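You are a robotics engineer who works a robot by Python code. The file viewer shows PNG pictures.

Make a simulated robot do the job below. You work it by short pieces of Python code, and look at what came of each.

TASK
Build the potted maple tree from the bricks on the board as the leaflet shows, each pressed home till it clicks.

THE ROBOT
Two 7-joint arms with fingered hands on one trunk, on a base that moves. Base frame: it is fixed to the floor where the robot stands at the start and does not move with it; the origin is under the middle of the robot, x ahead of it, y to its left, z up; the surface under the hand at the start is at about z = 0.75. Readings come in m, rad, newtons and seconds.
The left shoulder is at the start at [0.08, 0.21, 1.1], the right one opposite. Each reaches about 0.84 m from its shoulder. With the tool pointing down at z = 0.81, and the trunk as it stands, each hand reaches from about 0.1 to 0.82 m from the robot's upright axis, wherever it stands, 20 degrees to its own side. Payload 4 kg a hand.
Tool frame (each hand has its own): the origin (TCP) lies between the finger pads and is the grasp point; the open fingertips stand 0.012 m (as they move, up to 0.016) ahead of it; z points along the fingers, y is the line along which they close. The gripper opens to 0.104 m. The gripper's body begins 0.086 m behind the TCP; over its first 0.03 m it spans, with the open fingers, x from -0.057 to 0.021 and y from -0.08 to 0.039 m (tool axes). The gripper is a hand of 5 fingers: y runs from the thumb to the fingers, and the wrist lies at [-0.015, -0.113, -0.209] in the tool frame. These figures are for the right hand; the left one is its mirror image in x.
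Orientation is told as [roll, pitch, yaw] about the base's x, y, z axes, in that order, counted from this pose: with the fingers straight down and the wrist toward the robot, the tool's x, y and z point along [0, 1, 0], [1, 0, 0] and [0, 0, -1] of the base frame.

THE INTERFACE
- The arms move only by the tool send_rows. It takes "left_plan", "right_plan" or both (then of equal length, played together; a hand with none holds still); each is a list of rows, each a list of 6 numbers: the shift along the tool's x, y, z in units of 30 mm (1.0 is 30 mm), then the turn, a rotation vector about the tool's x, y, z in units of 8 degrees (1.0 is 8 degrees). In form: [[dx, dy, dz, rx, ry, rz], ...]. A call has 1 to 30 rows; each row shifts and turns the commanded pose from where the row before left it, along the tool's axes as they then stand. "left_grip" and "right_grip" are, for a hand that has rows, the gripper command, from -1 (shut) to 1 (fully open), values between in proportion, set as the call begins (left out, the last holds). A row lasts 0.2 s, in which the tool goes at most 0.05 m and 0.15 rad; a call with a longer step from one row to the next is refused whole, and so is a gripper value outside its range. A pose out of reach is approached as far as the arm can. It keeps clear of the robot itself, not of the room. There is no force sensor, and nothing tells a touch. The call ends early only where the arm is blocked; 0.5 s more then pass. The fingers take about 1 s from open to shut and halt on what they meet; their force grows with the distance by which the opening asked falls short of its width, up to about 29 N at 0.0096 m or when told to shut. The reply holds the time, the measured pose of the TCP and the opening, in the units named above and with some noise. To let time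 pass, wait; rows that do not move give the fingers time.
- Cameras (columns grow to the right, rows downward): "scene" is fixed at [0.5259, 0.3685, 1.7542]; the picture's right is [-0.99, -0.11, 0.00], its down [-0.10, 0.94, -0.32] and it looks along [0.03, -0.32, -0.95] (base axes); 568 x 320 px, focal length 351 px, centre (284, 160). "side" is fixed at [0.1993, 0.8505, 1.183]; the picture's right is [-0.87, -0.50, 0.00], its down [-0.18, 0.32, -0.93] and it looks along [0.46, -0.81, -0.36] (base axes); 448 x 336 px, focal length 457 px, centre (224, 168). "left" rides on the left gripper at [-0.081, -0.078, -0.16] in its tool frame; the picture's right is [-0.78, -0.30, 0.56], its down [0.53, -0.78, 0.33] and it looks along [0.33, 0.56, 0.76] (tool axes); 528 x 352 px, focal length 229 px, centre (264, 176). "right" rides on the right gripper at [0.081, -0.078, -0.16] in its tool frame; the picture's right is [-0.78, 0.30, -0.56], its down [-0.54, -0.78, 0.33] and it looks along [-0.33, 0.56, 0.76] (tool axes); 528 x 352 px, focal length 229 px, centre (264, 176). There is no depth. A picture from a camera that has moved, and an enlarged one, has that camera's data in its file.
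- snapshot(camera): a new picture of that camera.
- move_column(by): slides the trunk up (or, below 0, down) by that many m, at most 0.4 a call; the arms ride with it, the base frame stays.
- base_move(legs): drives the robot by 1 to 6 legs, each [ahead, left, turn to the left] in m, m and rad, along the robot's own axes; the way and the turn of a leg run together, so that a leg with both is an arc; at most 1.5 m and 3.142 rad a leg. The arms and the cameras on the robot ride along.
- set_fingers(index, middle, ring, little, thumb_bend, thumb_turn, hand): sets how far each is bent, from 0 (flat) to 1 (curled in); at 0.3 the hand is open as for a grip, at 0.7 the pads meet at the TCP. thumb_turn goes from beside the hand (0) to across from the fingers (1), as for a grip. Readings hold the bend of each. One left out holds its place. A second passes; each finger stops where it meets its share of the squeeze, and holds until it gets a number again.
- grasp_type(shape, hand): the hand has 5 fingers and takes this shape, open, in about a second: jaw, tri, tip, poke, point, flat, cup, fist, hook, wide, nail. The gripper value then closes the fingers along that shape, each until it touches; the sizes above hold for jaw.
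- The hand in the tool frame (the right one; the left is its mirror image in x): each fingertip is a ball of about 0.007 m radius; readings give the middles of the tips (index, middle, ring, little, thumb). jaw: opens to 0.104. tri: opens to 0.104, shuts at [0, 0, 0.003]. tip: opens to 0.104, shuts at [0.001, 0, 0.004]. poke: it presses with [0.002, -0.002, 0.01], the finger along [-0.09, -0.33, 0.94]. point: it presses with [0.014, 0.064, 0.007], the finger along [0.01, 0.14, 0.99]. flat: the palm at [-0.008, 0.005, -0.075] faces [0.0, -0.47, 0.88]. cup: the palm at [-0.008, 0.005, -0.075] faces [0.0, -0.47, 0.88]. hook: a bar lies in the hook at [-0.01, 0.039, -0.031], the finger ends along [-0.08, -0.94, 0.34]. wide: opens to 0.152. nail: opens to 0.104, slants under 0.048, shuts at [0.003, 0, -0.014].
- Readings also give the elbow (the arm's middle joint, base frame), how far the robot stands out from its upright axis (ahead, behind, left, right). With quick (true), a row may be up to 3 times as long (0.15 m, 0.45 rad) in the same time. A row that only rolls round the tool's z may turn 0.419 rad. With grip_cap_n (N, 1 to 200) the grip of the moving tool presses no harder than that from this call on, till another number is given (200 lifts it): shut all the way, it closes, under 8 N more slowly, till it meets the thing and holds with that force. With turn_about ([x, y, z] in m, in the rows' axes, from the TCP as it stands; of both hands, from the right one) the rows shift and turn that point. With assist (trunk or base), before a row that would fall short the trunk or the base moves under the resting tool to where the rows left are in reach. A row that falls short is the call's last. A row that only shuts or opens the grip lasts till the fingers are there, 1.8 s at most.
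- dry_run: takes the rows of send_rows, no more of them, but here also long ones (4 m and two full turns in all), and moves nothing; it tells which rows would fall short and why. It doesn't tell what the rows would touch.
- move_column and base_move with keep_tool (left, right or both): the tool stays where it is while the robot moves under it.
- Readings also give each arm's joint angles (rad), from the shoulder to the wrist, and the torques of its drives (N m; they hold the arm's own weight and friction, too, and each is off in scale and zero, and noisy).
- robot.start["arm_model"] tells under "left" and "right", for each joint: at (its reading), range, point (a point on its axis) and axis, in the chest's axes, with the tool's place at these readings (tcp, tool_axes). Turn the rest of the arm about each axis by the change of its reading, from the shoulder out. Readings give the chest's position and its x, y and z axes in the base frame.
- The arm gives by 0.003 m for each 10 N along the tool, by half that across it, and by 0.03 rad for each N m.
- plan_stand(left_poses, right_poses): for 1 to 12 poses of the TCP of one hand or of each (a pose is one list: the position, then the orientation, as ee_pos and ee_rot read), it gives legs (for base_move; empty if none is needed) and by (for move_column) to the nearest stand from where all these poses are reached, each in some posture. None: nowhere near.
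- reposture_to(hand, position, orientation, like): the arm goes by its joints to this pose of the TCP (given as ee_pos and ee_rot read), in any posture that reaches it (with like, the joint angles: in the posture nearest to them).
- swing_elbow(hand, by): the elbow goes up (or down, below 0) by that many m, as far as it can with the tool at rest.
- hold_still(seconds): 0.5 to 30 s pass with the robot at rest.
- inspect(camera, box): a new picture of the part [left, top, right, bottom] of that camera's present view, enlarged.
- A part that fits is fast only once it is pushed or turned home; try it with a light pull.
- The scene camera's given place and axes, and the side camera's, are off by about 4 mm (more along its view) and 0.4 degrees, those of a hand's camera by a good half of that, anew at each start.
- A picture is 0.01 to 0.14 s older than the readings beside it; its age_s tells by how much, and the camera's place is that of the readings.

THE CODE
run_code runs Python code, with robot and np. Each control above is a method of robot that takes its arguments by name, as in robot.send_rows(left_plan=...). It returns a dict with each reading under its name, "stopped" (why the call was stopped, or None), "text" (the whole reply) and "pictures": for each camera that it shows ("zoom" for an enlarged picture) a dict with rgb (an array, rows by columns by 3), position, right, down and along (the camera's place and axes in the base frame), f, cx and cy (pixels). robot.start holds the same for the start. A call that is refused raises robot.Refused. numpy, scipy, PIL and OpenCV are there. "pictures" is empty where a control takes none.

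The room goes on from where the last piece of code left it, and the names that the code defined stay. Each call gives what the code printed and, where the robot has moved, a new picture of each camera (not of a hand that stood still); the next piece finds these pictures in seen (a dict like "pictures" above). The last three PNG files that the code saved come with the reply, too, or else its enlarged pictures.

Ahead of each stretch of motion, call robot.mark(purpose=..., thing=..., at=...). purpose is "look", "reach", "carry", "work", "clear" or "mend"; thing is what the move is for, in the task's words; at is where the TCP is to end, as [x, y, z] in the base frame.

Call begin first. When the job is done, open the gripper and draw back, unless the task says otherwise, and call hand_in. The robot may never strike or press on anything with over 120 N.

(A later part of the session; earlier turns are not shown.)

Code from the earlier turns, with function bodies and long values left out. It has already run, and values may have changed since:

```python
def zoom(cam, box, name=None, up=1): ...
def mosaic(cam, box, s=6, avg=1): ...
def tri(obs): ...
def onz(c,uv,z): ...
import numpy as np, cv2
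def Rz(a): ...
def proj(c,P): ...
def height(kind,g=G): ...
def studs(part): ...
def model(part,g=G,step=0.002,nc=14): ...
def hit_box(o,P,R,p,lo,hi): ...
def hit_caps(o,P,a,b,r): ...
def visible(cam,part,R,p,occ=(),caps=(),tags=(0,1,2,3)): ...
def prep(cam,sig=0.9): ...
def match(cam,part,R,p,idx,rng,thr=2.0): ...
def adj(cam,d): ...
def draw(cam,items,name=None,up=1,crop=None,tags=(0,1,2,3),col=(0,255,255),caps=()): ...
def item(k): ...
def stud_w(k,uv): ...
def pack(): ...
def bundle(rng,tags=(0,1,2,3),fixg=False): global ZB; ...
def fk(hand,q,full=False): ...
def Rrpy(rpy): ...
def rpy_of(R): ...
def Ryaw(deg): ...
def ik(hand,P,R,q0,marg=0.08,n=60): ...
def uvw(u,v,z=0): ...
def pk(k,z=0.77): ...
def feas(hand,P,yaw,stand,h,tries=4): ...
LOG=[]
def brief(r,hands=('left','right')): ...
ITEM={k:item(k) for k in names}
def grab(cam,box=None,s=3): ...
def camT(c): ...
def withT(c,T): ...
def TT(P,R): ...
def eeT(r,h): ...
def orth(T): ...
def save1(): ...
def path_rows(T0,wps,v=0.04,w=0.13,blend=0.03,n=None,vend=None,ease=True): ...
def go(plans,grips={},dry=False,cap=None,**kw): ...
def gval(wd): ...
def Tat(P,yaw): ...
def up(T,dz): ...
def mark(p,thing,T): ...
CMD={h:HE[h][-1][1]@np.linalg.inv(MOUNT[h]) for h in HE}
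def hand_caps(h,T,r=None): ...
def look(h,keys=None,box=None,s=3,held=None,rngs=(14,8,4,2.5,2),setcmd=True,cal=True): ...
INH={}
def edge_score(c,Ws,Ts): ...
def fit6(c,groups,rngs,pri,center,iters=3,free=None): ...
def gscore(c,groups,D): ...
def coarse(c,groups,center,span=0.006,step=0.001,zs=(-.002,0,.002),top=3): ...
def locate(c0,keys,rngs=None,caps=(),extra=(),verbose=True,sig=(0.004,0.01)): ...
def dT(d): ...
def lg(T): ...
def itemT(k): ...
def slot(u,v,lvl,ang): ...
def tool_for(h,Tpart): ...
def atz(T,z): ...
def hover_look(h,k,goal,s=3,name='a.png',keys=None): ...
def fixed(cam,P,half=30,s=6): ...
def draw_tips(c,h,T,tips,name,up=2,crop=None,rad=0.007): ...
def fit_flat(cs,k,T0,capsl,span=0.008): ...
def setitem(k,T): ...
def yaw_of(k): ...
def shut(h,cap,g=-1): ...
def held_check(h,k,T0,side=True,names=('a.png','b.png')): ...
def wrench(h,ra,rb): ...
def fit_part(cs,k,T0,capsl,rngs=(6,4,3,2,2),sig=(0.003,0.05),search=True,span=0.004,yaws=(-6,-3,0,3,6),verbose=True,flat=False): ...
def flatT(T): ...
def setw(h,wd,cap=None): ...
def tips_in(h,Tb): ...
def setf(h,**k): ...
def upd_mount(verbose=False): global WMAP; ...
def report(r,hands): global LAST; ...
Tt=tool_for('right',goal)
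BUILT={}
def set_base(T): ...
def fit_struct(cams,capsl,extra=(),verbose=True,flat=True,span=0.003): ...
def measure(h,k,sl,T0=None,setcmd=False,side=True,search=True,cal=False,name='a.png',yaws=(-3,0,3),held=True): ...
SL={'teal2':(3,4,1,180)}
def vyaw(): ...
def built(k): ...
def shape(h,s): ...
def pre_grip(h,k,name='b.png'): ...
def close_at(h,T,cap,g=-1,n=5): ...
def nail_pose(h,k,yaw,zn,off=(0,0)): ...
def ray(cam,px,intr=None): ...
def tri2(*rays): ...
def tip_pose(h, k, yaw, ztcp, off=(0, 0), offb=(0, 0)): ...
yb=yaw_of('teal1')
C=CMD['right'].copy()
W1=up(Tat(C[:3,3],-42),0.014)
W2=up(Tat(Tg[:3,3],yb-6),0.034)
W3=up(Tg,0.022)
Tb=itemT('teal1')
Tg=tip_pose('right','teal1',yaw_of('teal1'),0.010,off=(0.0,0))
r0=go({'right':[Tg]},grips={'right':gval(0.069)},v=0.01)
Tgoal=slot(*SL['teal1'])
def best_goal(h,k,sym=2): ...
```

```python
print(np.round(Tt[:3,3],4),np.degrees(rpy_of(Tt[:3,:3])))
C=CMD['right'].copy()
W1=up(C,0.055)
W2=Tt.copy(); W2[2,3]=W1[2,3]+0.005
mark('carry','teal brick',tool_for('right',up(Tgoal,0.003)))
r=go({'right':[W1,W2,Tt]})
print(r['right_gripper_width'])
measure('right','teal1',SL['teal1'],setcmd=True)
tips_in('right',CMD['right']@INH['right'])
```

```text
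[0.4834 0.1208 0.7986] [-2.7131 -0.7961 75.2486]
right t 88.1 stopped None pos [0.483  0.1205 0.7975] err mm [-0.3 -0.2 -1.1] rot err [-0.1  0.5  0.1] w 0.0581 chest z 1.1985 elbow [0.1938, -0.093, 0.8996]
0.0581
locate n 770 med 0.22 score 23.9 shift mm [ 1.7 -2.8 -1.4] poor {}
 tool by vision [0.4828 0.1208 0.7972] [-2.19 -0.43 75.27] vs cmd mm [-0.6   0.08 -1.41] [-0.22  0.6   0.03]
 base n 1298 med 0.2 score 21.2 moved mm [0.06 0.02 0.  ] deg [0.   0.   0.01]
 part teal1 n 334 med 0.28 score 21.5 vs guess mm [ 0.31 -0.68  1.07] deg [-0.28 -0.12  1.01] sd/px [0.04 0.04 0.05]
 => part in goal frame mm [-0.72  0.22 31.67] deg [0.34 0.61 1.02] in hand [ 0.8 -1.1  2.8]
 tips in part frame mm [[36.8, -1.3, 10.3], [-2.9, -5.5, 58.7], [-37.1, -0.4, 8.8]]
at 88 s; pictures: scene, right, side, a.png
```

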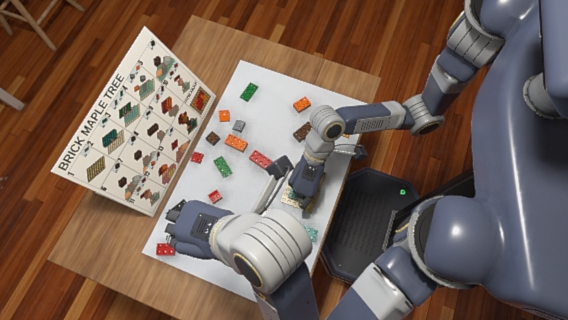

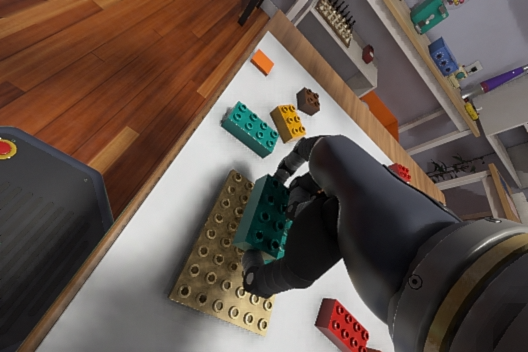

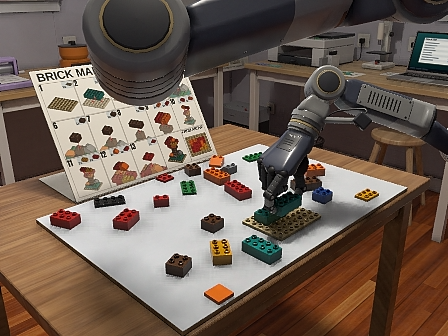

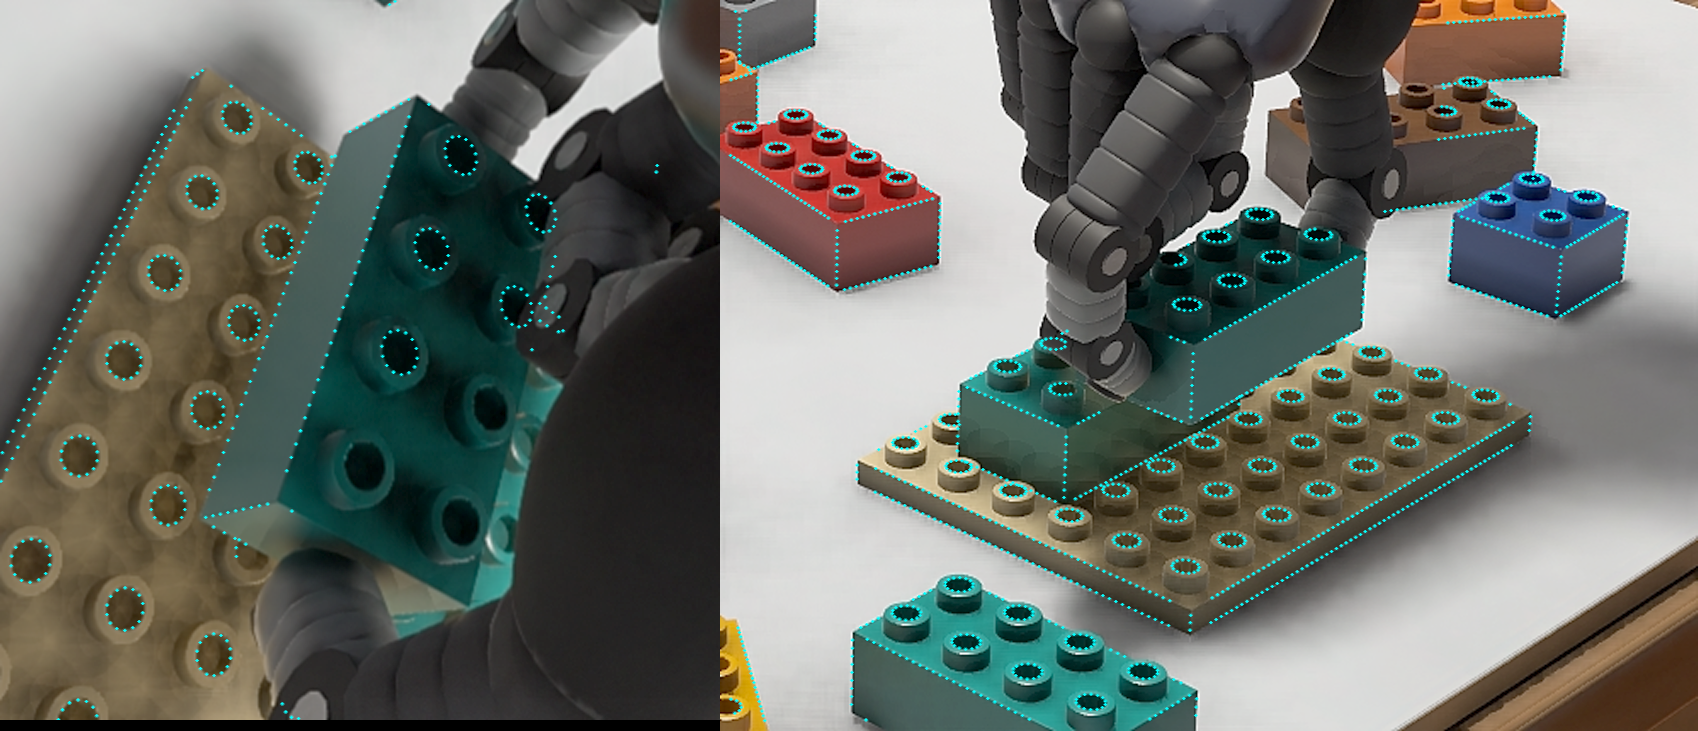

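```python
def goalT(k,dz=0,dx=0,dy=0,flip=0):
    T=slot(*SL[k]).copy()
    T[:3,3]+=T[:3,0]*dx+T[:3,1]*dy; T[2,3]+=dz
    return T
W1=tool_for('right',goalT('teal1',0.025,dy=0.0015)); W2=tool_for('right',goalT('teal1',0.014,dy=0.0012)); W3=tool_for('right',goalT('teal1',0.0075,dy=0.0004))
r=go({'right':[W1,W2,W3]},v=0.007)
measure('right','teal1',SL['teal1'],setcmd=True)
tips_in('right',CMD['right']@INH['right'])
```

```text
right t 89.6 stopped None pos [0.4831 0.1219 0.7739] err mm [0.4 0.4 0.9] rot err [-0.  -0.5  0.1] w 0.058 chest z 1.1996 elbow [0.1882, -0.1078, 0.899]
locate n 701 med 0.25 score 23.9 shift mm [ 1.  -3.1  0.3] poor {}
 tool by vision [0.4827 0.1219 0.7738] [-2.89 -1.23 74.28] vs cmd mm [-0.08  0.36  0.82] [ 0.07 -0.41  0.02]
 base n 996 med 0.23 score 18.2 moved mm [-0.  0.  0.] deg [ 0.   -0.    0.03]
 part teal1 n 328 med 0.29 score 17.0 vs guess mm [-0.62  0.    0.07] deg [ 0.64  0.28 -1.72] sd/px [0.05 0.05 0.06]
 => part in goal frame mm [0.18 1.14 8.39] deg [ 0.05 -0.72 -1.73] in hand [ 1.3 -1.3  2.7]
 tips in part frame mm [[37.5, -0.5, 11.6], [-2.1, -5.8, 58.7], [-36.1, -0.9, 8.2]]
at 90 s; pictures: scene, right, side, a.png
```

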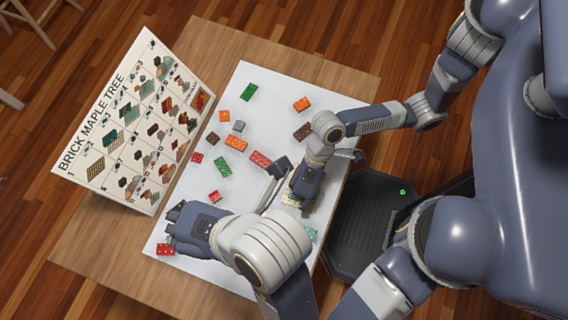

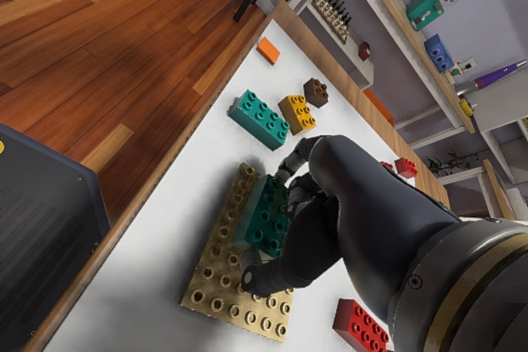

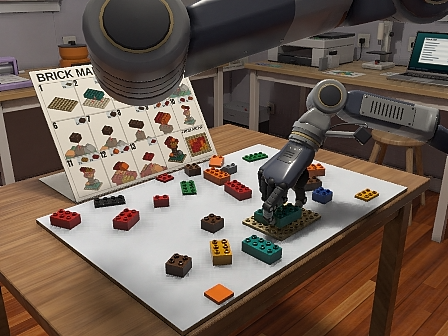

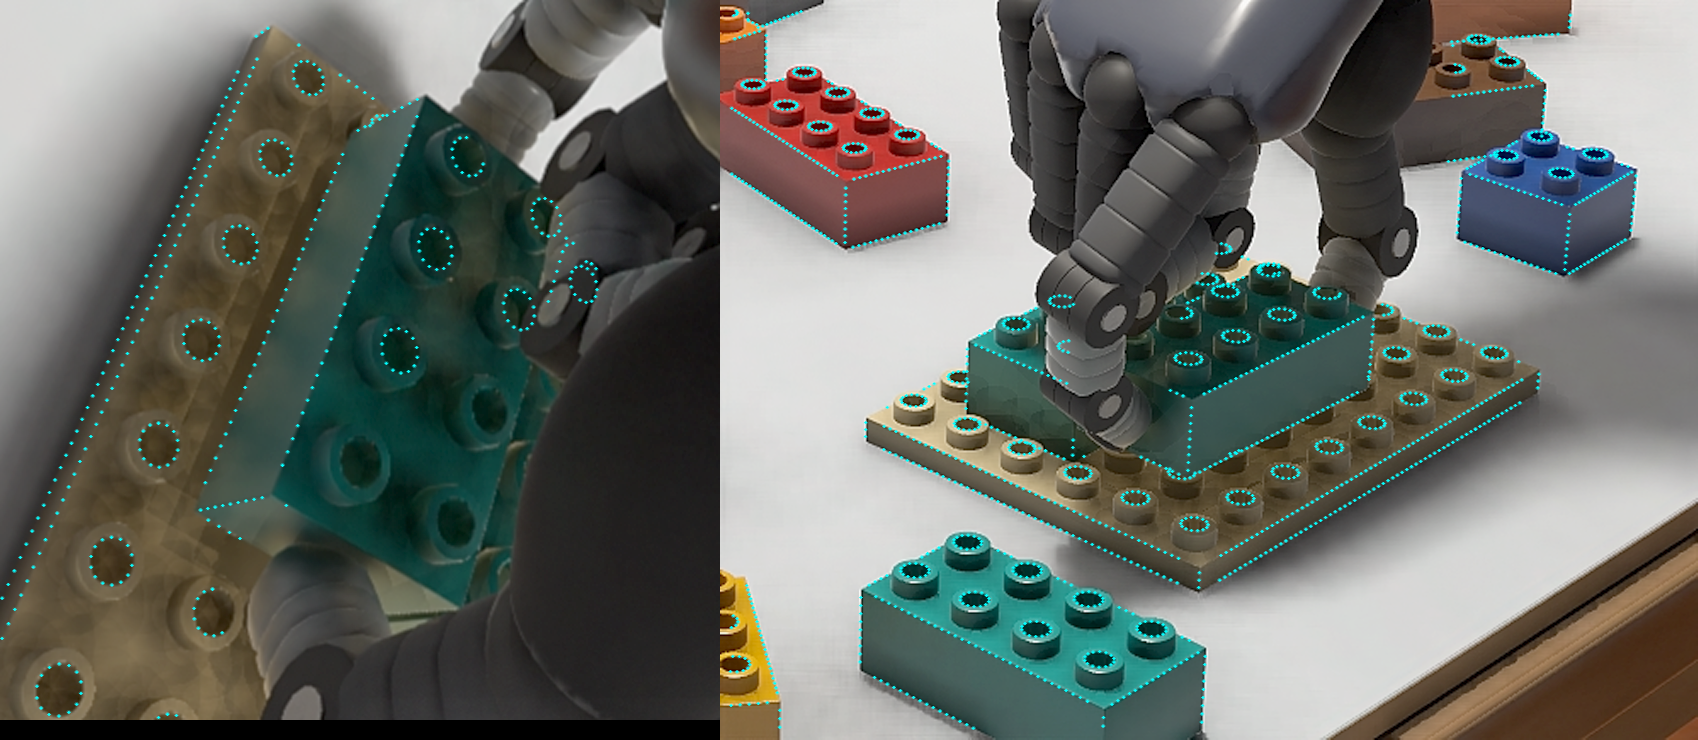

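```python
W=tool_for('right',goalT('teal1',0.006,dy=0.0003))
r=go({'right':[W]},v=0.004)
mark('clear','teal brick',up(W,0.03))
r=go({'right':[up(W,0.003),up(W,0.030)]},grips={'right':gval(0.069)},v=0.008)
print(r['right_gripper_width'])
Tm=measure('right','teal1',SL['teal1'],T0=goalT('teal1',0.002),setcmd=True,held=False)
```

```text
right t 90.3 stopped None pos [0.4841 0.1227 0.7716] err mm [0.7 1.1 0.2] rot err [0.1 0.2 0.1] w 0.0581 chest z 1.1996 elbow [0.1914, -0.0993, 0.8958]
right t 91.8 stopped None pos [0.4848 0.1214 0.8007] err mm [ 1.4 -0.2 -0.7] rot err [0.2 0.2 0. ] w 0.0694 chest z 1.1996 elbow [0.1964, -0.0922, 0.8985]
0.0694
locate n 773 med 0.23 score 23.9 shift mm [ 3.  -4.7 -1.5] poor {}
 tool by vision [0.4844 0.1205 0.8017] [-2.55 -0.67 76.09] vs cmd mm [ 0.95 -1.06  0.22] [0.26 0.34 0.09]
 base n 1185 med 0.24 score 19.4 moved mm [ 0.49 -0.28  0.  ] deg [-0.   -0.    0.19]
 part teal1 n 444 med 0.23 score 20.5 vs guess mm [ 0.42 -0.3   1.41] deg [0.08 0.12 0.14] sd/px [0.04 0.04 0.04]
 => part in goal frame mm [0.02 0.   3.41] deg [ 0.14 -0.05 -0.05] in hand [ 3.2 -1.1 35.5]
at 92 s; pictures: scene, right, side, a.png
```

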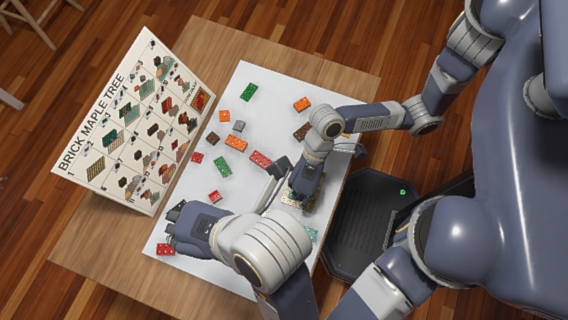

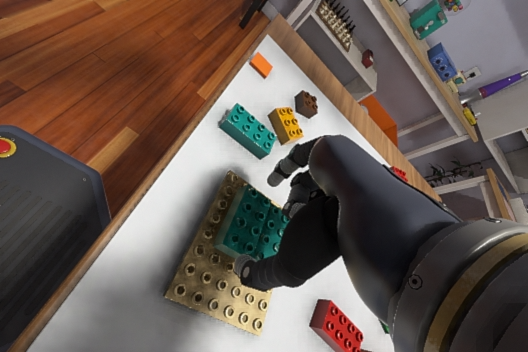

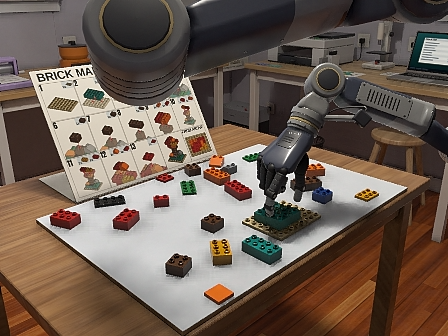

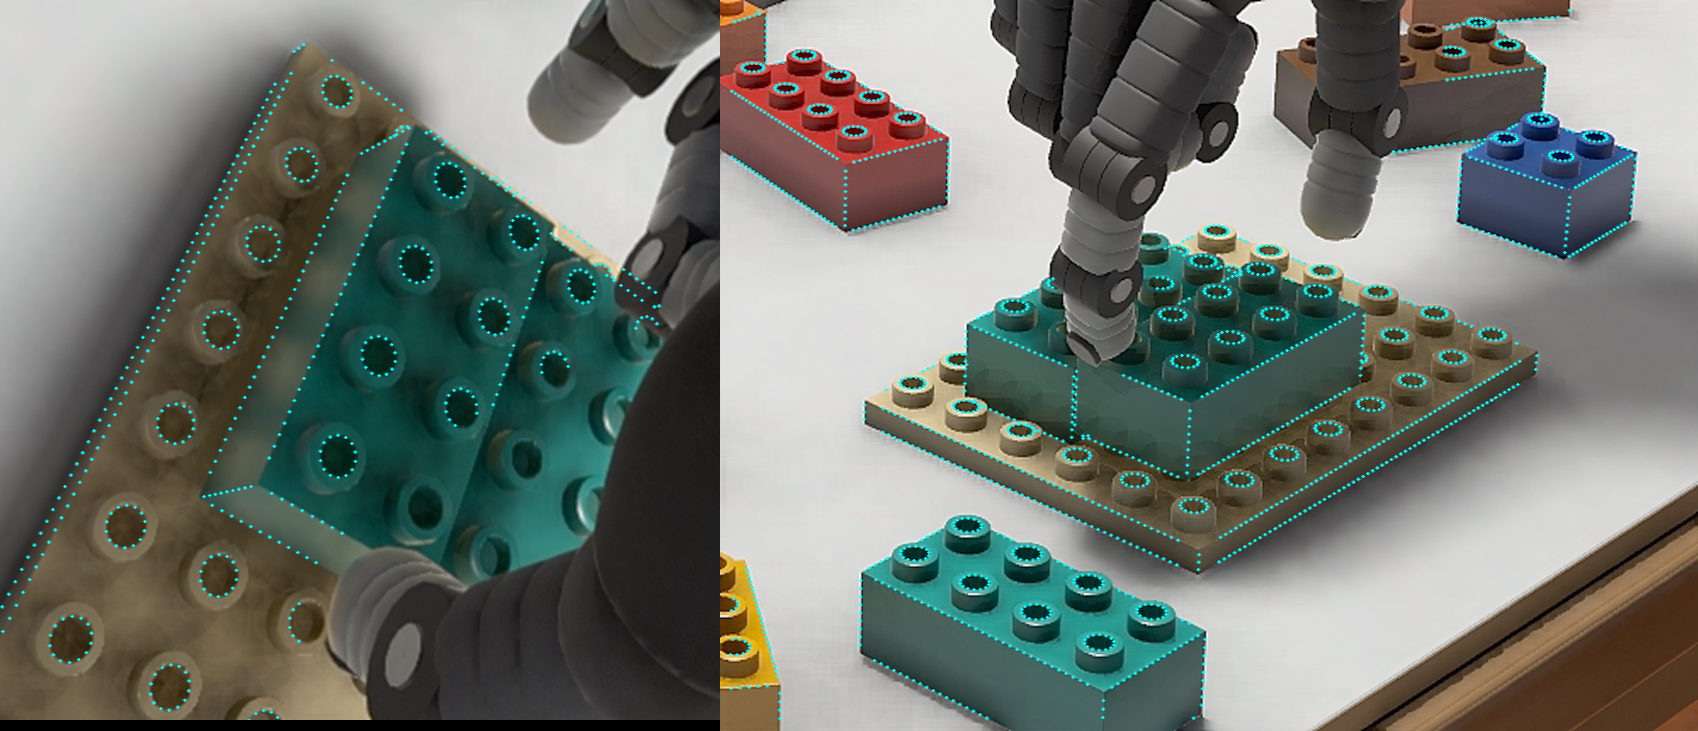

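```python
def press_pose(h,k,ztcp,yaw,off=None,offb=(0,0)):
    Tg_=slot(*SL[k]); P=(Tg_@np.r_[offb[0],offb[1],0,1])[:3]
    if off is None: off=(-0.003 if h=='right' else 0.003,0.003)
    T=Tat([P[0],P[1],Tg_[2,3]+ztcp],yaw)
    T[:3,3]+=T[:3,0]*off[0]+T[:3,1]*off[1]
    return T
yw=vyaw()+90
P1=press_pose('right','teal1',0.026,yw); P2=press_pose('right','teal1',0.011,yw)
mark('work','teal brick',P2)
ra=go({'right':[P1]},grips={'right':-1},cap=200,n=4)
rb=go({'right':[P2]},v=0.004)
print(rb['right_fingertips'],rb['right_gripper_width'])
print(wrench('right',ra,rb))
Tm=measure('right','teal1',SL['teal1'],T0=goalT('teal1',0.001),setcmd=False,held=False)
```

```text
right t 93.1 stopped None pos [0.4855 0.1218 0.788 ] err mm [-0.8 -0.6 -0.7] rot err [-0.3 -0.4 -0.2] w 0.0403 chest z 1.1996 elbow [0.2017, -0.087, 0.8986]
right t 94.8 stopped None pos [0.4854 0.1229 0.7768] err mm [-0.9  0.5  3.1] rot err [-0.1 -0.5 -0.4] w 0.0006 chest z 1.1991 elbow [0.1985, -0.0912, 0.9016]
[[0.003, 0.0037, -0.0147], [-0.0078, -0.0045, -0.0469], [-0.0253, -0.0066, -0.0554], [-0.0358, -0.008, -0.0613], [0.0031, -0.0107, -0.0162]] 0.0006
(array([ 1.4402, -0.9008, -5.7879]), array([ 0.1 , -0.12, -0.13,  0.06,  0.16, -0.03, -0.13]))
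locate n 715 med 0.26 score 23.9 shift mm [ 1.9 -3.6  0. ] poor {}
 tool by vision [0.485  0.1234 0.7767] [-0.34  0.13 74.92] vs cmd mm [-1.36  1.    3.02] [-0.21 -0.29 -0.26]
 base n 1116 med 0.28 score 17.8 moved mm [-0.08 -0.08 -0.  ] deg [ 0.   -0.    0.06]
 part teal1 n 337 med 0.24 score 17.7 vs guess mm [-0.09 -0.09  1.13] deg [-2.28 -6.06  0.11] sd/px [0.04 0.04 0.07]
 => part in goal frame mm [-0.   -0.01  2.13] deg [-6.44  0.66  0.05] in hand [ 1.5 -3.7 11.9]
at 95 s; pictures: scene, right, side, a.png
```

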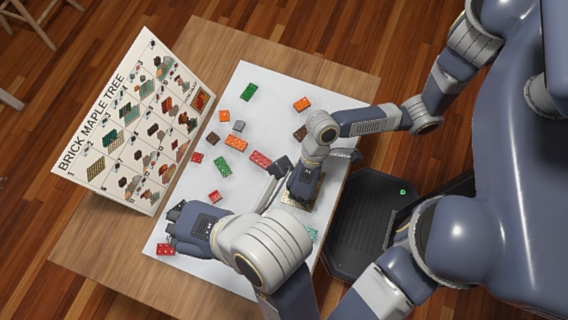

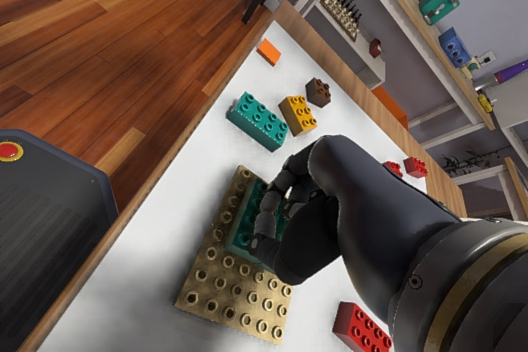

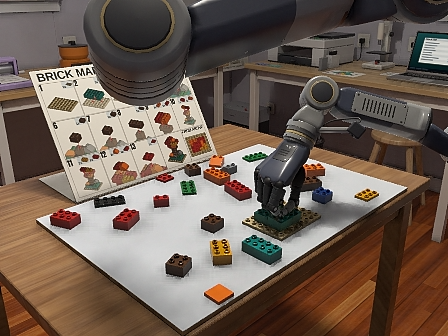

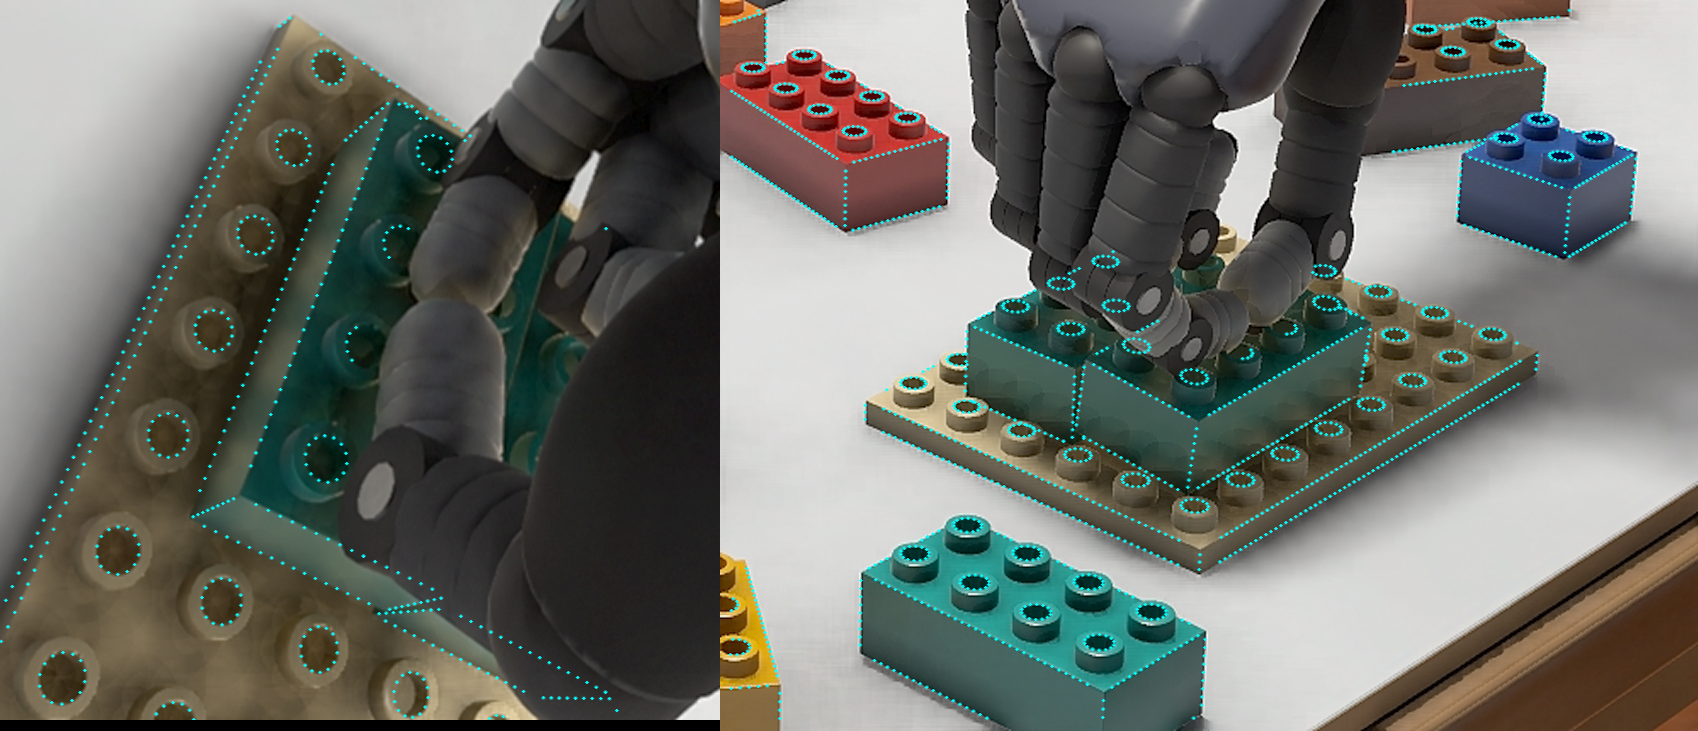

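```python
P3=press_pose('right','teal1',0.005,yw,off=(-0.0055,0.003))
rc=go({'right':[P3]},v=0.003)
print(rc['right_fingertips'],rc['right_gripper_width'])
print(wrench('right',ra,rc))
Tm=measure('right','teal1',SL['teal1'],T0=goalT('teal1',0.0005),setcmd=False,held=False)
```

```text
right t 96.3 stopped None pos [0.4888 0.1234 0.7753] err mm [0.2 1.7 7.6] rot err [ 0.3 -0.7 -0.2] w 0.0 chest z 1.1991 elbow [0.1977, -0.0944, 0.8975]
[[0.0052, 0.003, -0.0157], [-0.0081, -0.0037, -0.0492], [-0.0247, -0.0067, -0.0578], [-0.0351, -0.0082, -0.0628], [0.001, -0.0035, -0.0165]] 0.0
(array([  0.0578,   0.4773, -11.7786]), array([ 0.61, -0.83,  0.58, -0.07,  0.21,  0.06,  0.05]))
locate n 725 med 0.26 score 23.9 shift mm [ 1.5 -3.9 -0.4] poor {}
 tool by vision [0.488  0.1244 0.7751] [-0.54 -0.37 75.11] vs cmd mm [-0.71  2.73  7.44] [ 0.22 -0.61 -0.08]
 base n 1194 med 0.29 score 19.5 moved mm [-1.58 -1.65 -0.  ] deg [-0.  -0.  -0.2]
 part teal1 n 356 med 0.21 score 16.9 vs guess mm [-1.53 -1.6   0.25] deg [-0.29  1.53 -0.22] sd/px [0.04 0.03 0.06]
 => part in goal frame mm [-0.    0.02  0.75] deg [ 1.4   0.68 -0.02] in hand [ 5.3 -7.5 11.6]
at 96 s; pictures: scene, right, side, a.png
```

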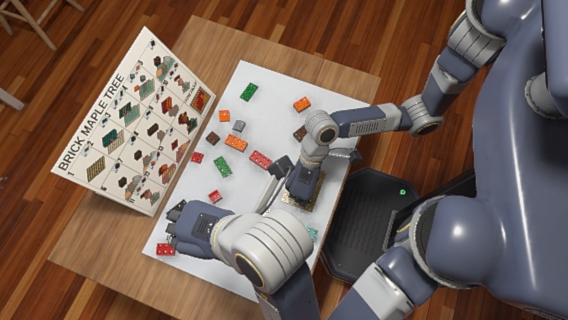

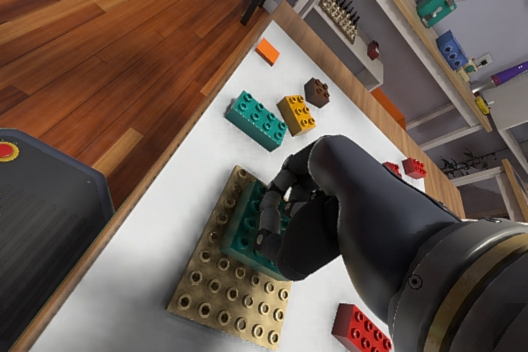

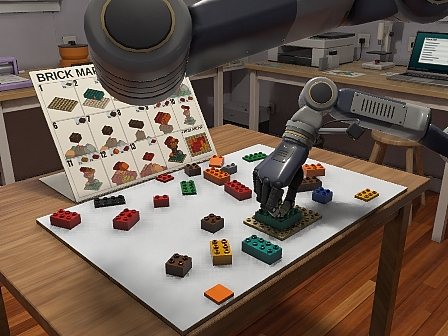

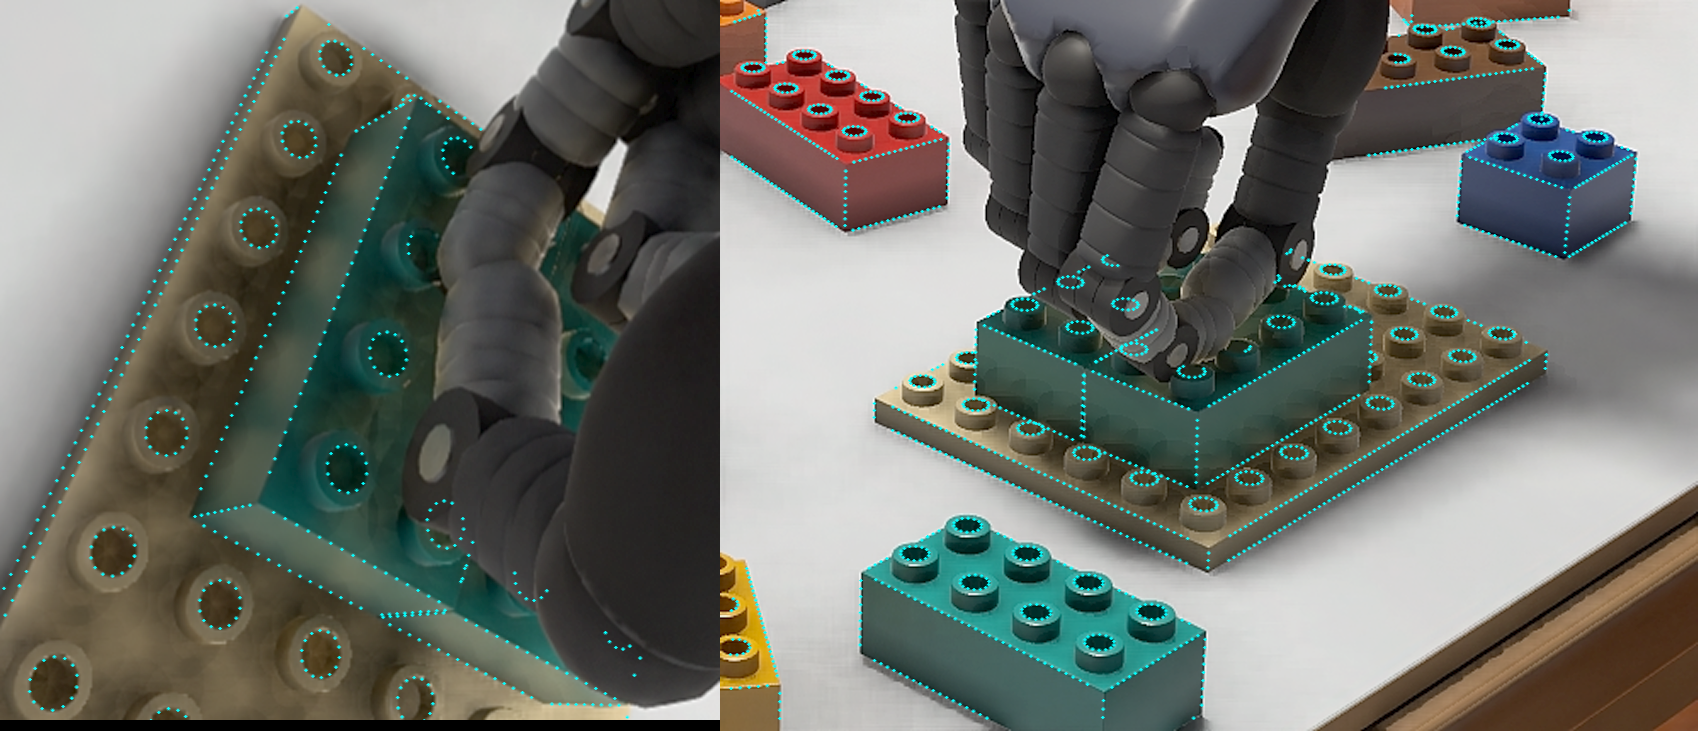

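```python
P4=up(P3,-0.004); P4[:3,3]+=P4[:3,1]*(-0.003)+P4[:3,0]*0.0015
rd=go({'right':[P4]},v=0.002)
print(rd['right_fingertips'],rd['right_gripper_width'])
print(wrench('right',ra,rd))
Tm=measure('right','teal1',SL['teal1'],T0=goalT('teal1',0.0003),setcmd=False,held=False)
```

```text
right t 97.8 stopped None pos [0.4872 0.122  0.7736] err mm [0.8 2.8 9.9] rot err [ 0.5 -0.9 -0.2] w 0.0 chest z 1.1991 elbow [0.1967, -0.0961, 0.8994]
[[0.0041, 0.002, -0.015], [-0.008, -0.0041, -0.0512], [-0.0243, -0.0069, -0.0589], [-0.037, -0.0077, -0.0651], [-0.0015, -0.003, -0.0169]] 0.0
(array([ -1.0404,  -0.0375, -17.2352]), array([ 0.57, -1.11,  0.77, -0.05,  0.14,  0.11,  0.16]))
locate n 700 med 0.27 score 23.8 shift mm [ 3.  -4.   0.1] poor {}
 tool by vision [0.4858 0.1215 0.7736] [-0.59 -0.64 75.03] vs cmd mm [-0.62  2.38  9.94] [ 0.46 -0.74 -0.16]
 base n 1203 med 0.3 score 19.4 moved mm [-0.38 -0.75  0.  ] deg [-0.   -0.    0.14]
 part teal1 n 352 med 0.19 score 16.7 vs guess mm [-0.42 -0.75 -0.18] deg [0.09 0.31 0.26] sd/px [0.04 0.03 0.05]
 => part in goal frame mm [ 0.03 -0.01  0.12] deg [ 0.33 -0.01  0.11] in hand [ 4.2 -5.  10.7]
at 98 s; pictures: scene, side, a.png
```

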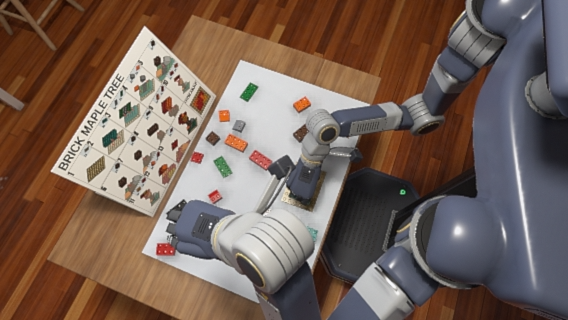

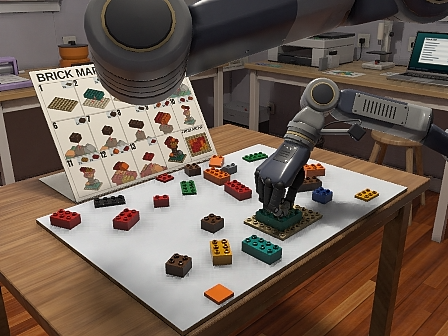

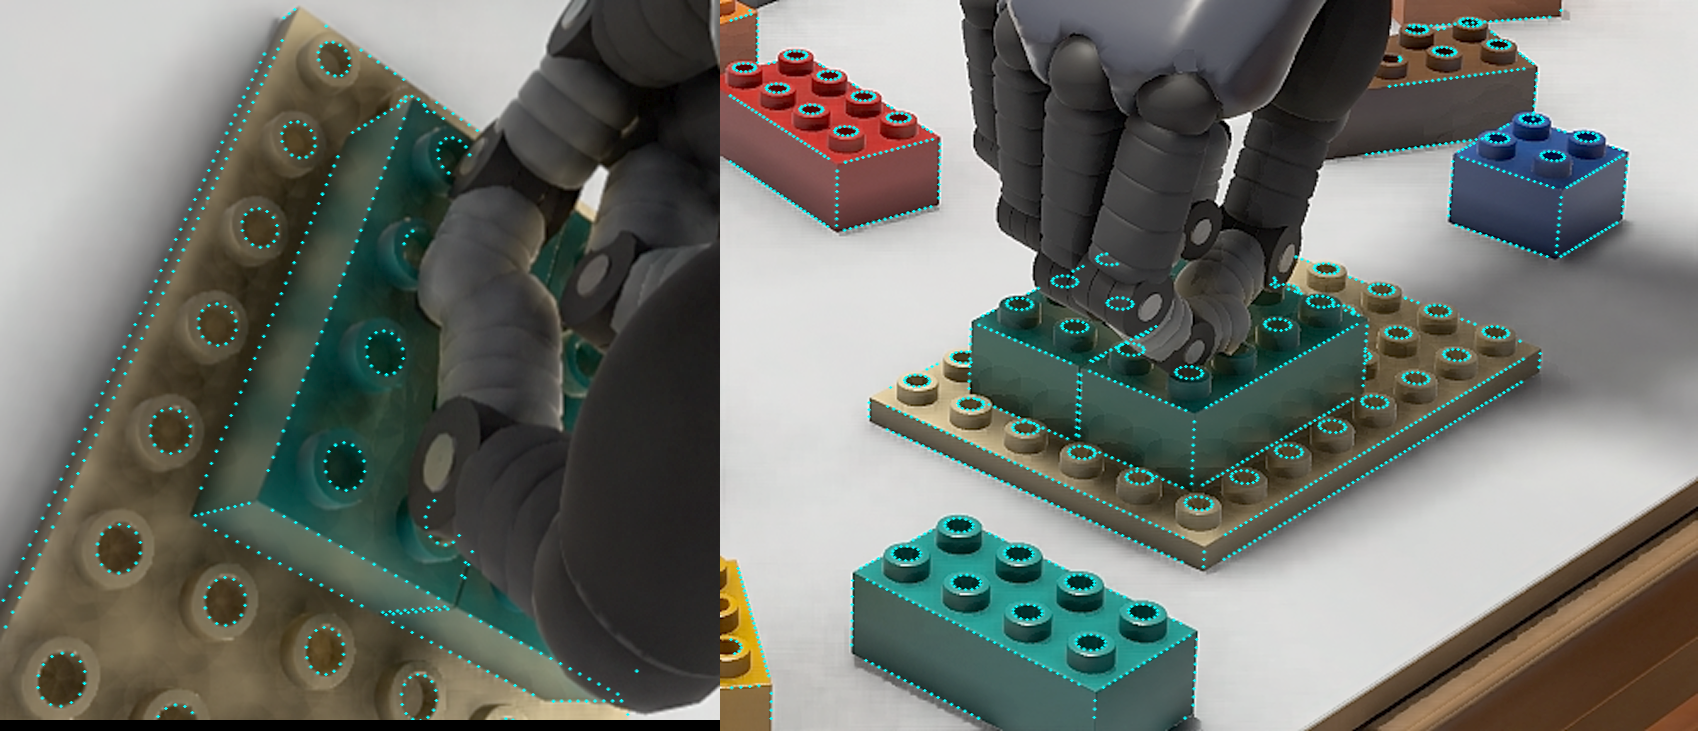

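```python
built('teal1')
print(BUILT.keys())
cl=look('left')
print(np.round(CMD['left'],4))
y3=yaw_of('teal3')-180; print(y3)
TL=tip_pose('left','teal3',y3,0.034)
TR=tip_pose('right','green1',yaw_of('green1')-90,0.022,off=(-0.0018,0.001))
CR=CMD['right'].copy()
R1=up(CR,0.065); R2=up(TR,0.045)
L1=up(TL,0.09)
go({'right':[R1,R2,TR],'left':[L1,TL]},dry=True)
```

```text
dict_keys(['teal2', 'teal1'])
locate n 3518 med 0.35 score 20.2 shift mm [-0.5  0.9 -1.8] poor {'black': 0.7, 'tile': 0.76, 'teal1': 1.44}
 tool by vision [0.6439 0.2912 1.1579] [ -0.18   0.01 -14.19] vs cmd mm [-3.46 -0.89  1.35] [ 0.06 -0.26 -0.05]
[[ 0.2451  0.9695 -0.0009  0.6439]
 [ 0.9695 -0.2451 -0.003   0.2912]
 [-0.0031 -0.0002 -1.      1.1579]
 [ 0.      0.      0.      1.    ]]
-15.279753327510235
18 rows; left hand would fall short: row 9, 10, 11, 12, 13, 14, 15, 16 (row 9: the arm would meet the robot's body; short by 0.012 m and 0.0 rad; another posture of the arm reaches the last pose; with assist the robot looks for a place from which the rows are in reach)
left fingertips at the last pose, as now bent (base frame): [[0.528, 0.211, 0.792], [0.534, 0.227, 0.791], [0.539, 0.243, 0.795], [0.54, 0.258, 0.814], [0.417, 0.247, 0.793]]
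right fingertips at the last pose, as now bent (base frame): [[0.696, -0.19, 0.798], [0.685, -0.199, 0.834], [0.675, -0.213, 0.842], [0.669, -0.223, 0.848], [0.689, -0.193, 0.8]]
at 98 s; pictures: scene, side, 1147_zoom.png, 1148_zoom.png, 1149_zoom.png
```

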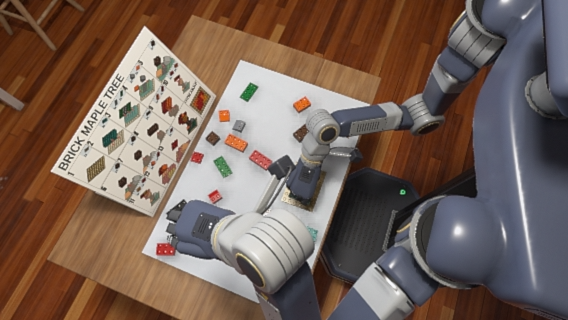

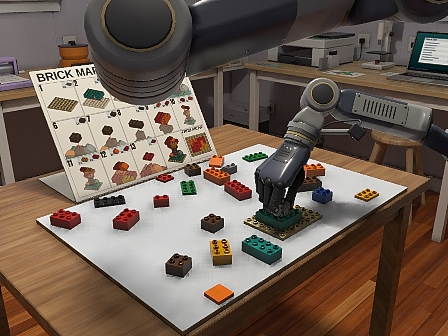

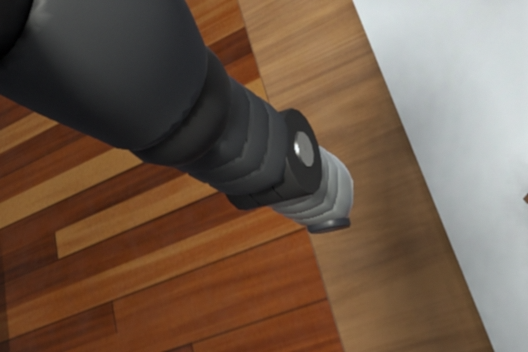

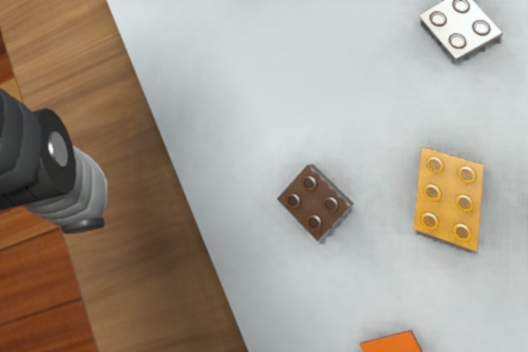

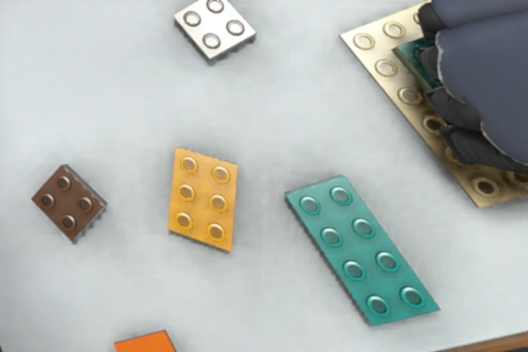

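```python
La=up(TL,0.20); La[:3,3]+=[0.03,0.03,0]
go({'right':[R1,R2,TR],'left':[La]},dry=True)
go({'left':[L1,TL]},dry=True)
go({'left':[up(TL,0.2),TL]},dry=True)
```

```text
18 rows; left hand would fall short: row 15, 16, 17, 18 (row 15: the arm would meet the robot's body; short by 0.013 m and 0.0 rad; the last pose is in reach with the trunk moved by -0.1 m; with assist the robot looks for a place from which the rows are in reach)
left fingertips at the last pose, as now bent (base frame): [[0.559, 0.24, 0.993], [0.564, 0.257, 0.992], [0.57, 0.273, 0.996], [0.571, 0.288, 1.015], [0.448, 0.277, 0.994]]
right fingertips at the last pose, as now bent (base frame): [[0.696, -0.19, 0.798], [0.685, -0.199, 0.834], [0.675, -0.213, 0.842], [0.669, -0.223, 0.848], [0.689, -0.193, 0.8]]
12 rows; left hand would fall short: row 6, 7, 8, 9, 10 (row 6: the arm would meet the robot's body; short by 0.015 m and 0.0 rad; another posture of the arm reaches the last pose; with assist the robot looks for a place from which the rows are in reach)
left fingertips at the last pose, as now bent (base frame): [[0.529, 0.211, 0.792], [0.534, 0.227, 0.791], [0.539, 0.243, 0.795], [0.541, 0.258, 0.814], [0.417, 0.247, 0.793]]
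13 rows; left hand would fall short: row 5, 6, 7, 8, 9, 10, 11, 12, 13 (row 5: the arm would meet the robot's body; short by 0.005 m and 0.0 rad; another posture of the arm reaches the last pose; with assist the robot looks for a place from which the rows are in reach)
left fingertips at the last pose, as now bent (base frame): [[0.529, 0.211, 0.792], [0.534, 0.227, 0.791], [0.54, 0.243, 0.795], [0.541, 0.258, 0.814], [0.417, 0.247, 0.793]]
at 98 s; pictures: scene, side
```

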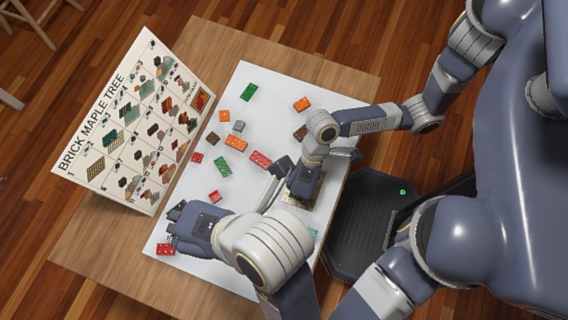

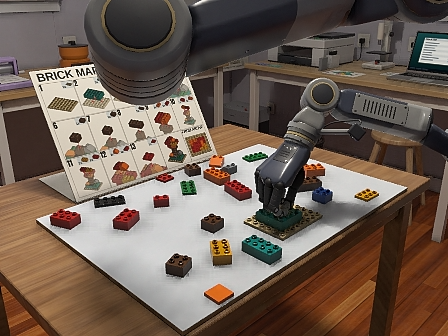

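```python
for P in [(0.62,0.29,0.90),(0.58,0.28,0.88),(0.64,0.30,0.86)]:
    La=Tat(P,-15)
    print(P); go({'right':[R1,R2,TR],'left':[La,up(TL,0.03),TL]},dry=True)
```

```text
(0.62, 0.29, 0.9)
18 rows; left hand would fall short: row 16, 17, 18 (row 16: joint 1, 3 at its end (1 is at the shoulder); short by 0.008 m and 0.0 rad; another posture of the arm reaches the last pose; with assist the robot looks for a place from which the rows are in reach)
left fingertips at the last pose, as now bent (base frame): [[0.529, 0.211, 0.792], [0.534, 0.227, 0.791], [0.54, 0.243, 0.795], [0.541, 0.258, 0.814], [0.418, 0.247, 0.793]]
right fingertips at the last pose, as now bent (base frame): [[0.696, -0.19, 0.798], [0.685, -0.199, 0.834], [0.675, -0.213, 0.842], [0.669, -0.223, 0.848], [0.689, -0.193, 0.8]]
(0.58, 0.28, 0.88)
18 rows; left hand would fall short: row 16, 17, 18 (row 16: joint 1, 3 at its end (1 is at the shoulder); short by 0.01 m and 0.0 rad; another posture of the arm reaches the last pose; with assist the robot looks for a place from which the rows are in reach)
left fingertips at the last pose, as now bent (base frame): [[0.529, 0.211, 0.792], [0.534, 0.227, 0.791], [0.539, 0.243, 0.795], [0.54, 0.259, 0.814], [0.417, 0.248, 0.793]]
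right fingertips at the last pose, as now bent (base frame): [[0.696, -0.19, 0.798], [0.685, -0.199, 0.834], [0.675, -0.213, 0.842], [0.669, -0.223, 0.848], [0.689, -0.193, 0.8]]
(0.64, 0.3, 0.86)
18 rows; left hand would fall short: row 16, 17, 18 (row 16: joint 1, 3 at its end (1 is at the shoulder); short by 0.006 m and 0.0 rad; another posture of the arm reaches the last pose; with assist the robot looks for a place from which the rows are in reach)
left fingertips at the last pose, as now bent (base frame): [[0.529, 0.211, 0.792], [0.534, 0.227, 0.791], [0.539, 0.243, 0.795], [0.54, 0.258, 0.814], [0.417, 0.247, 0.793]]
right fingertips at the last pose, as now bent (base frame): [[0.696, -0.19, 0.798], [0.685, -0.199, 0.834], [0.675, -0.213, 0.842], [0.669, -0.223, 0.848], [0.689, -0.193, 0.8]]
at 98 s; pictures: scene, side
```

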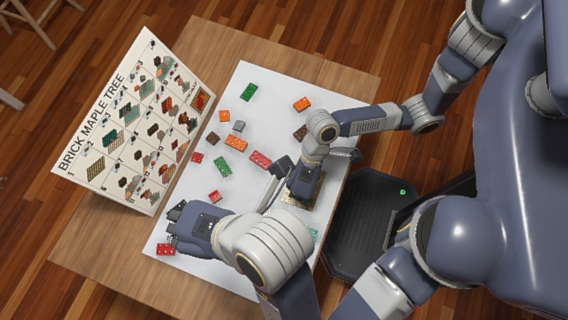

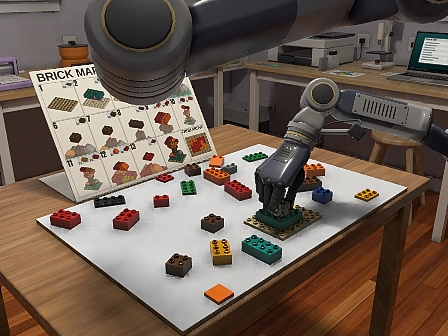

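```python
am=robot.start['arm_model']
for h in ['left','right']:
    m=am[h]; print(h, m.keys() if isinstance(m,dict) else type(m))
    js=m['joints'] if 'joints' in m else None
    if js:
        for j in js: print('  ',j)
for r in LOG:
    print(r['clock'],np.round(r['right_ee_pos'],3),round(np.degrees(r['right_ee_rot'][2])),r['right_joint angles'],r['right_elbow'],'| L',r['left_joint angles']) if int(r['clock']*10)%4==0 else None
print(LOG[0]['left_joint angles'],robot.start['left_joint angles'],robot.start['right_joint angles'])
```

```text
left dict_keys(['at', 'range', 'point', 'axis', 'slides', 'tcp', 'tool_axes'])
right dict_keys(['at', 'range', 'point', 'axis', 'slides', 'tcp', 'tool_axes'])
13.6 [0.512 0.115 0.791] 74 [-1.374, 0.319, 0.927, 1.627, 0.318, -1.503, -1.079] [0.2062, -0.0422, 0.909] | L [1.068, 1.403, -0.621, 1.948, 1.255, -2.012, 0.545]
25.6 [ 0.578 -0.069  0.776] 61 [-0.853, 0.438, 1.042, 1.501, 0.267, -1.653, -1.436] [0.2709, -0.0406, 0.9215] | L [1.07, 1.403, -0.621, 1.948, 1.255, -2.012, 0.545]
27.6 [ 0.578 -0.067  0.778] 61 [-0.853, 0.442, 1.038, 1.506, 0.264, -1.662, -1.431] [0.2737, -0.0381, 0.9251] | L [1.07, 1.401, -0.62, 1.948, 1.255, -2.012, 0.545]
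32.0 [ 0.578 -0.07   0.772] 67 [-0.78, 0.466, 0.993, 1.438, 0.264, -1.714, -1.546] [0.2866, -0.042, 0.9296] | L [1.07, 1.401, -0.62, 1.948, 1.255, -2.012, 0.545]
34.0 [ 0.577 -0.07   0.772] 67 [-0.78, 0.466, 0.993, 1.438, 0.264, -1.714, -1.546] [0.2845, -0.044, 0.9245] | L [1.07, 1.403, -0.62, 1.948, 1.255, -2.012, 0.545]
40.8 [ 0.582 -0.064  0.807] -23 [-1.63, 0.36, 1.325, 1.777, -0.59, -1.243, 0.372] [0.1875, -0.019, 0.9183] | L [1.068, 1.403, -0.621, 1.948, 1.255, -2.012, 0.545]
45.6 [ 0.579 -0.064  0.778] -23 [-1.653, 0.244, 1.288, 1.719, -0.536, -1.206, 0.494] [0.1783, -0.0521, 0.9055] | L [1.068, 1.403, -0.621, 1.946, 1.255, -2.012, 0.545]
48.4 [ 0.58  -0.064  0.79 ] -23 [-1.606, 0.253, 1.232, 1.744, -0.536, -1.243, 0.482] [0.1826, -0.0515, 0.9051] | L [1.068, 1.403, -0.62, 1.946, 1.255, -2.012, 0.545]
52.4 [0.514 0.124 0.792] -8 [-1.538, 0.234, 0.461, 1.607, -0.698, -1.429, 0.899] [0.1936, -0.0687, 0.9028] | L [1.068, 1.4, -0.625, 1.946, 1.251, -2.011, 0.543]
56.0 [0.51  0.117 0.806] -15 [-1.527, 0.258, 0.483, 1.656, -0.667, -1.524, 0.96] [0.1962, -0.0632, 0.9019] | L [1.068, 1.401, -0.623, 1.948, 1.253, -2.012, 0.545]
72.0 [ 0.609 -0.194  0.816] -47 [-1.042, 0.408, 1.025, 1.667, -0.679, -1.297, 0.522] [0.2517, -0.0327, 0.9218] | L [1.07, 1.403, -0.62, 1.948, 1.255, -2.012, 0.545]
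82.8 [ 0.613 -0.197  0.793] 43 [-0.37, 0.506, 0.822, 1.403, 0.279, -1.63, -1.365] [0.3174, -0.0879, 0.9299] | L [1.07, 1.403, -0.62, 1.948, 1.257, -2.014, 0.545]
84.0 [ 0.612 -0.199  0.769] 43 [-0.361, 0.489, 0.82, 1.34, 0.284, -1.573, -1.389] [0.3104, -0.0923, 0.929] | L [1.07, 1.403, -0.62, 1.948, 1.257, -2.014, 0.545]
89.6 [0.48  0.123 0.777] 74 [-1.161, 0.098, 0.494, 1.71, 0.438, -1.328, -0.908] [0.1882, -0.1078, 0.899] | L [1.068, 1.403, -0.621, 1.948, 1.255, -2.012, 0.545]
94.8 [0.483 0.124 0.78 ] 75 [-1.126, 0.157, 0.487, 1.672, 0.429, -1.403, -0.913] [0.1985, -0.0912, 0.9016] | L [1.07, 1.401, -0.623, 1.946, 1.253, -2.011, 0.543]
[1.07, 1.403, -0.62, 1.948, 1.257, -2.014, 0.545] [1.07, 1.401, -0.621, 1.951, 1.255, -2.012, 0.545] [-0.778, 1.023, 0.625, 1.986, -0.742, -2.014, -0.398]
at 98 s; pictures: none, as the robot has not moved
```

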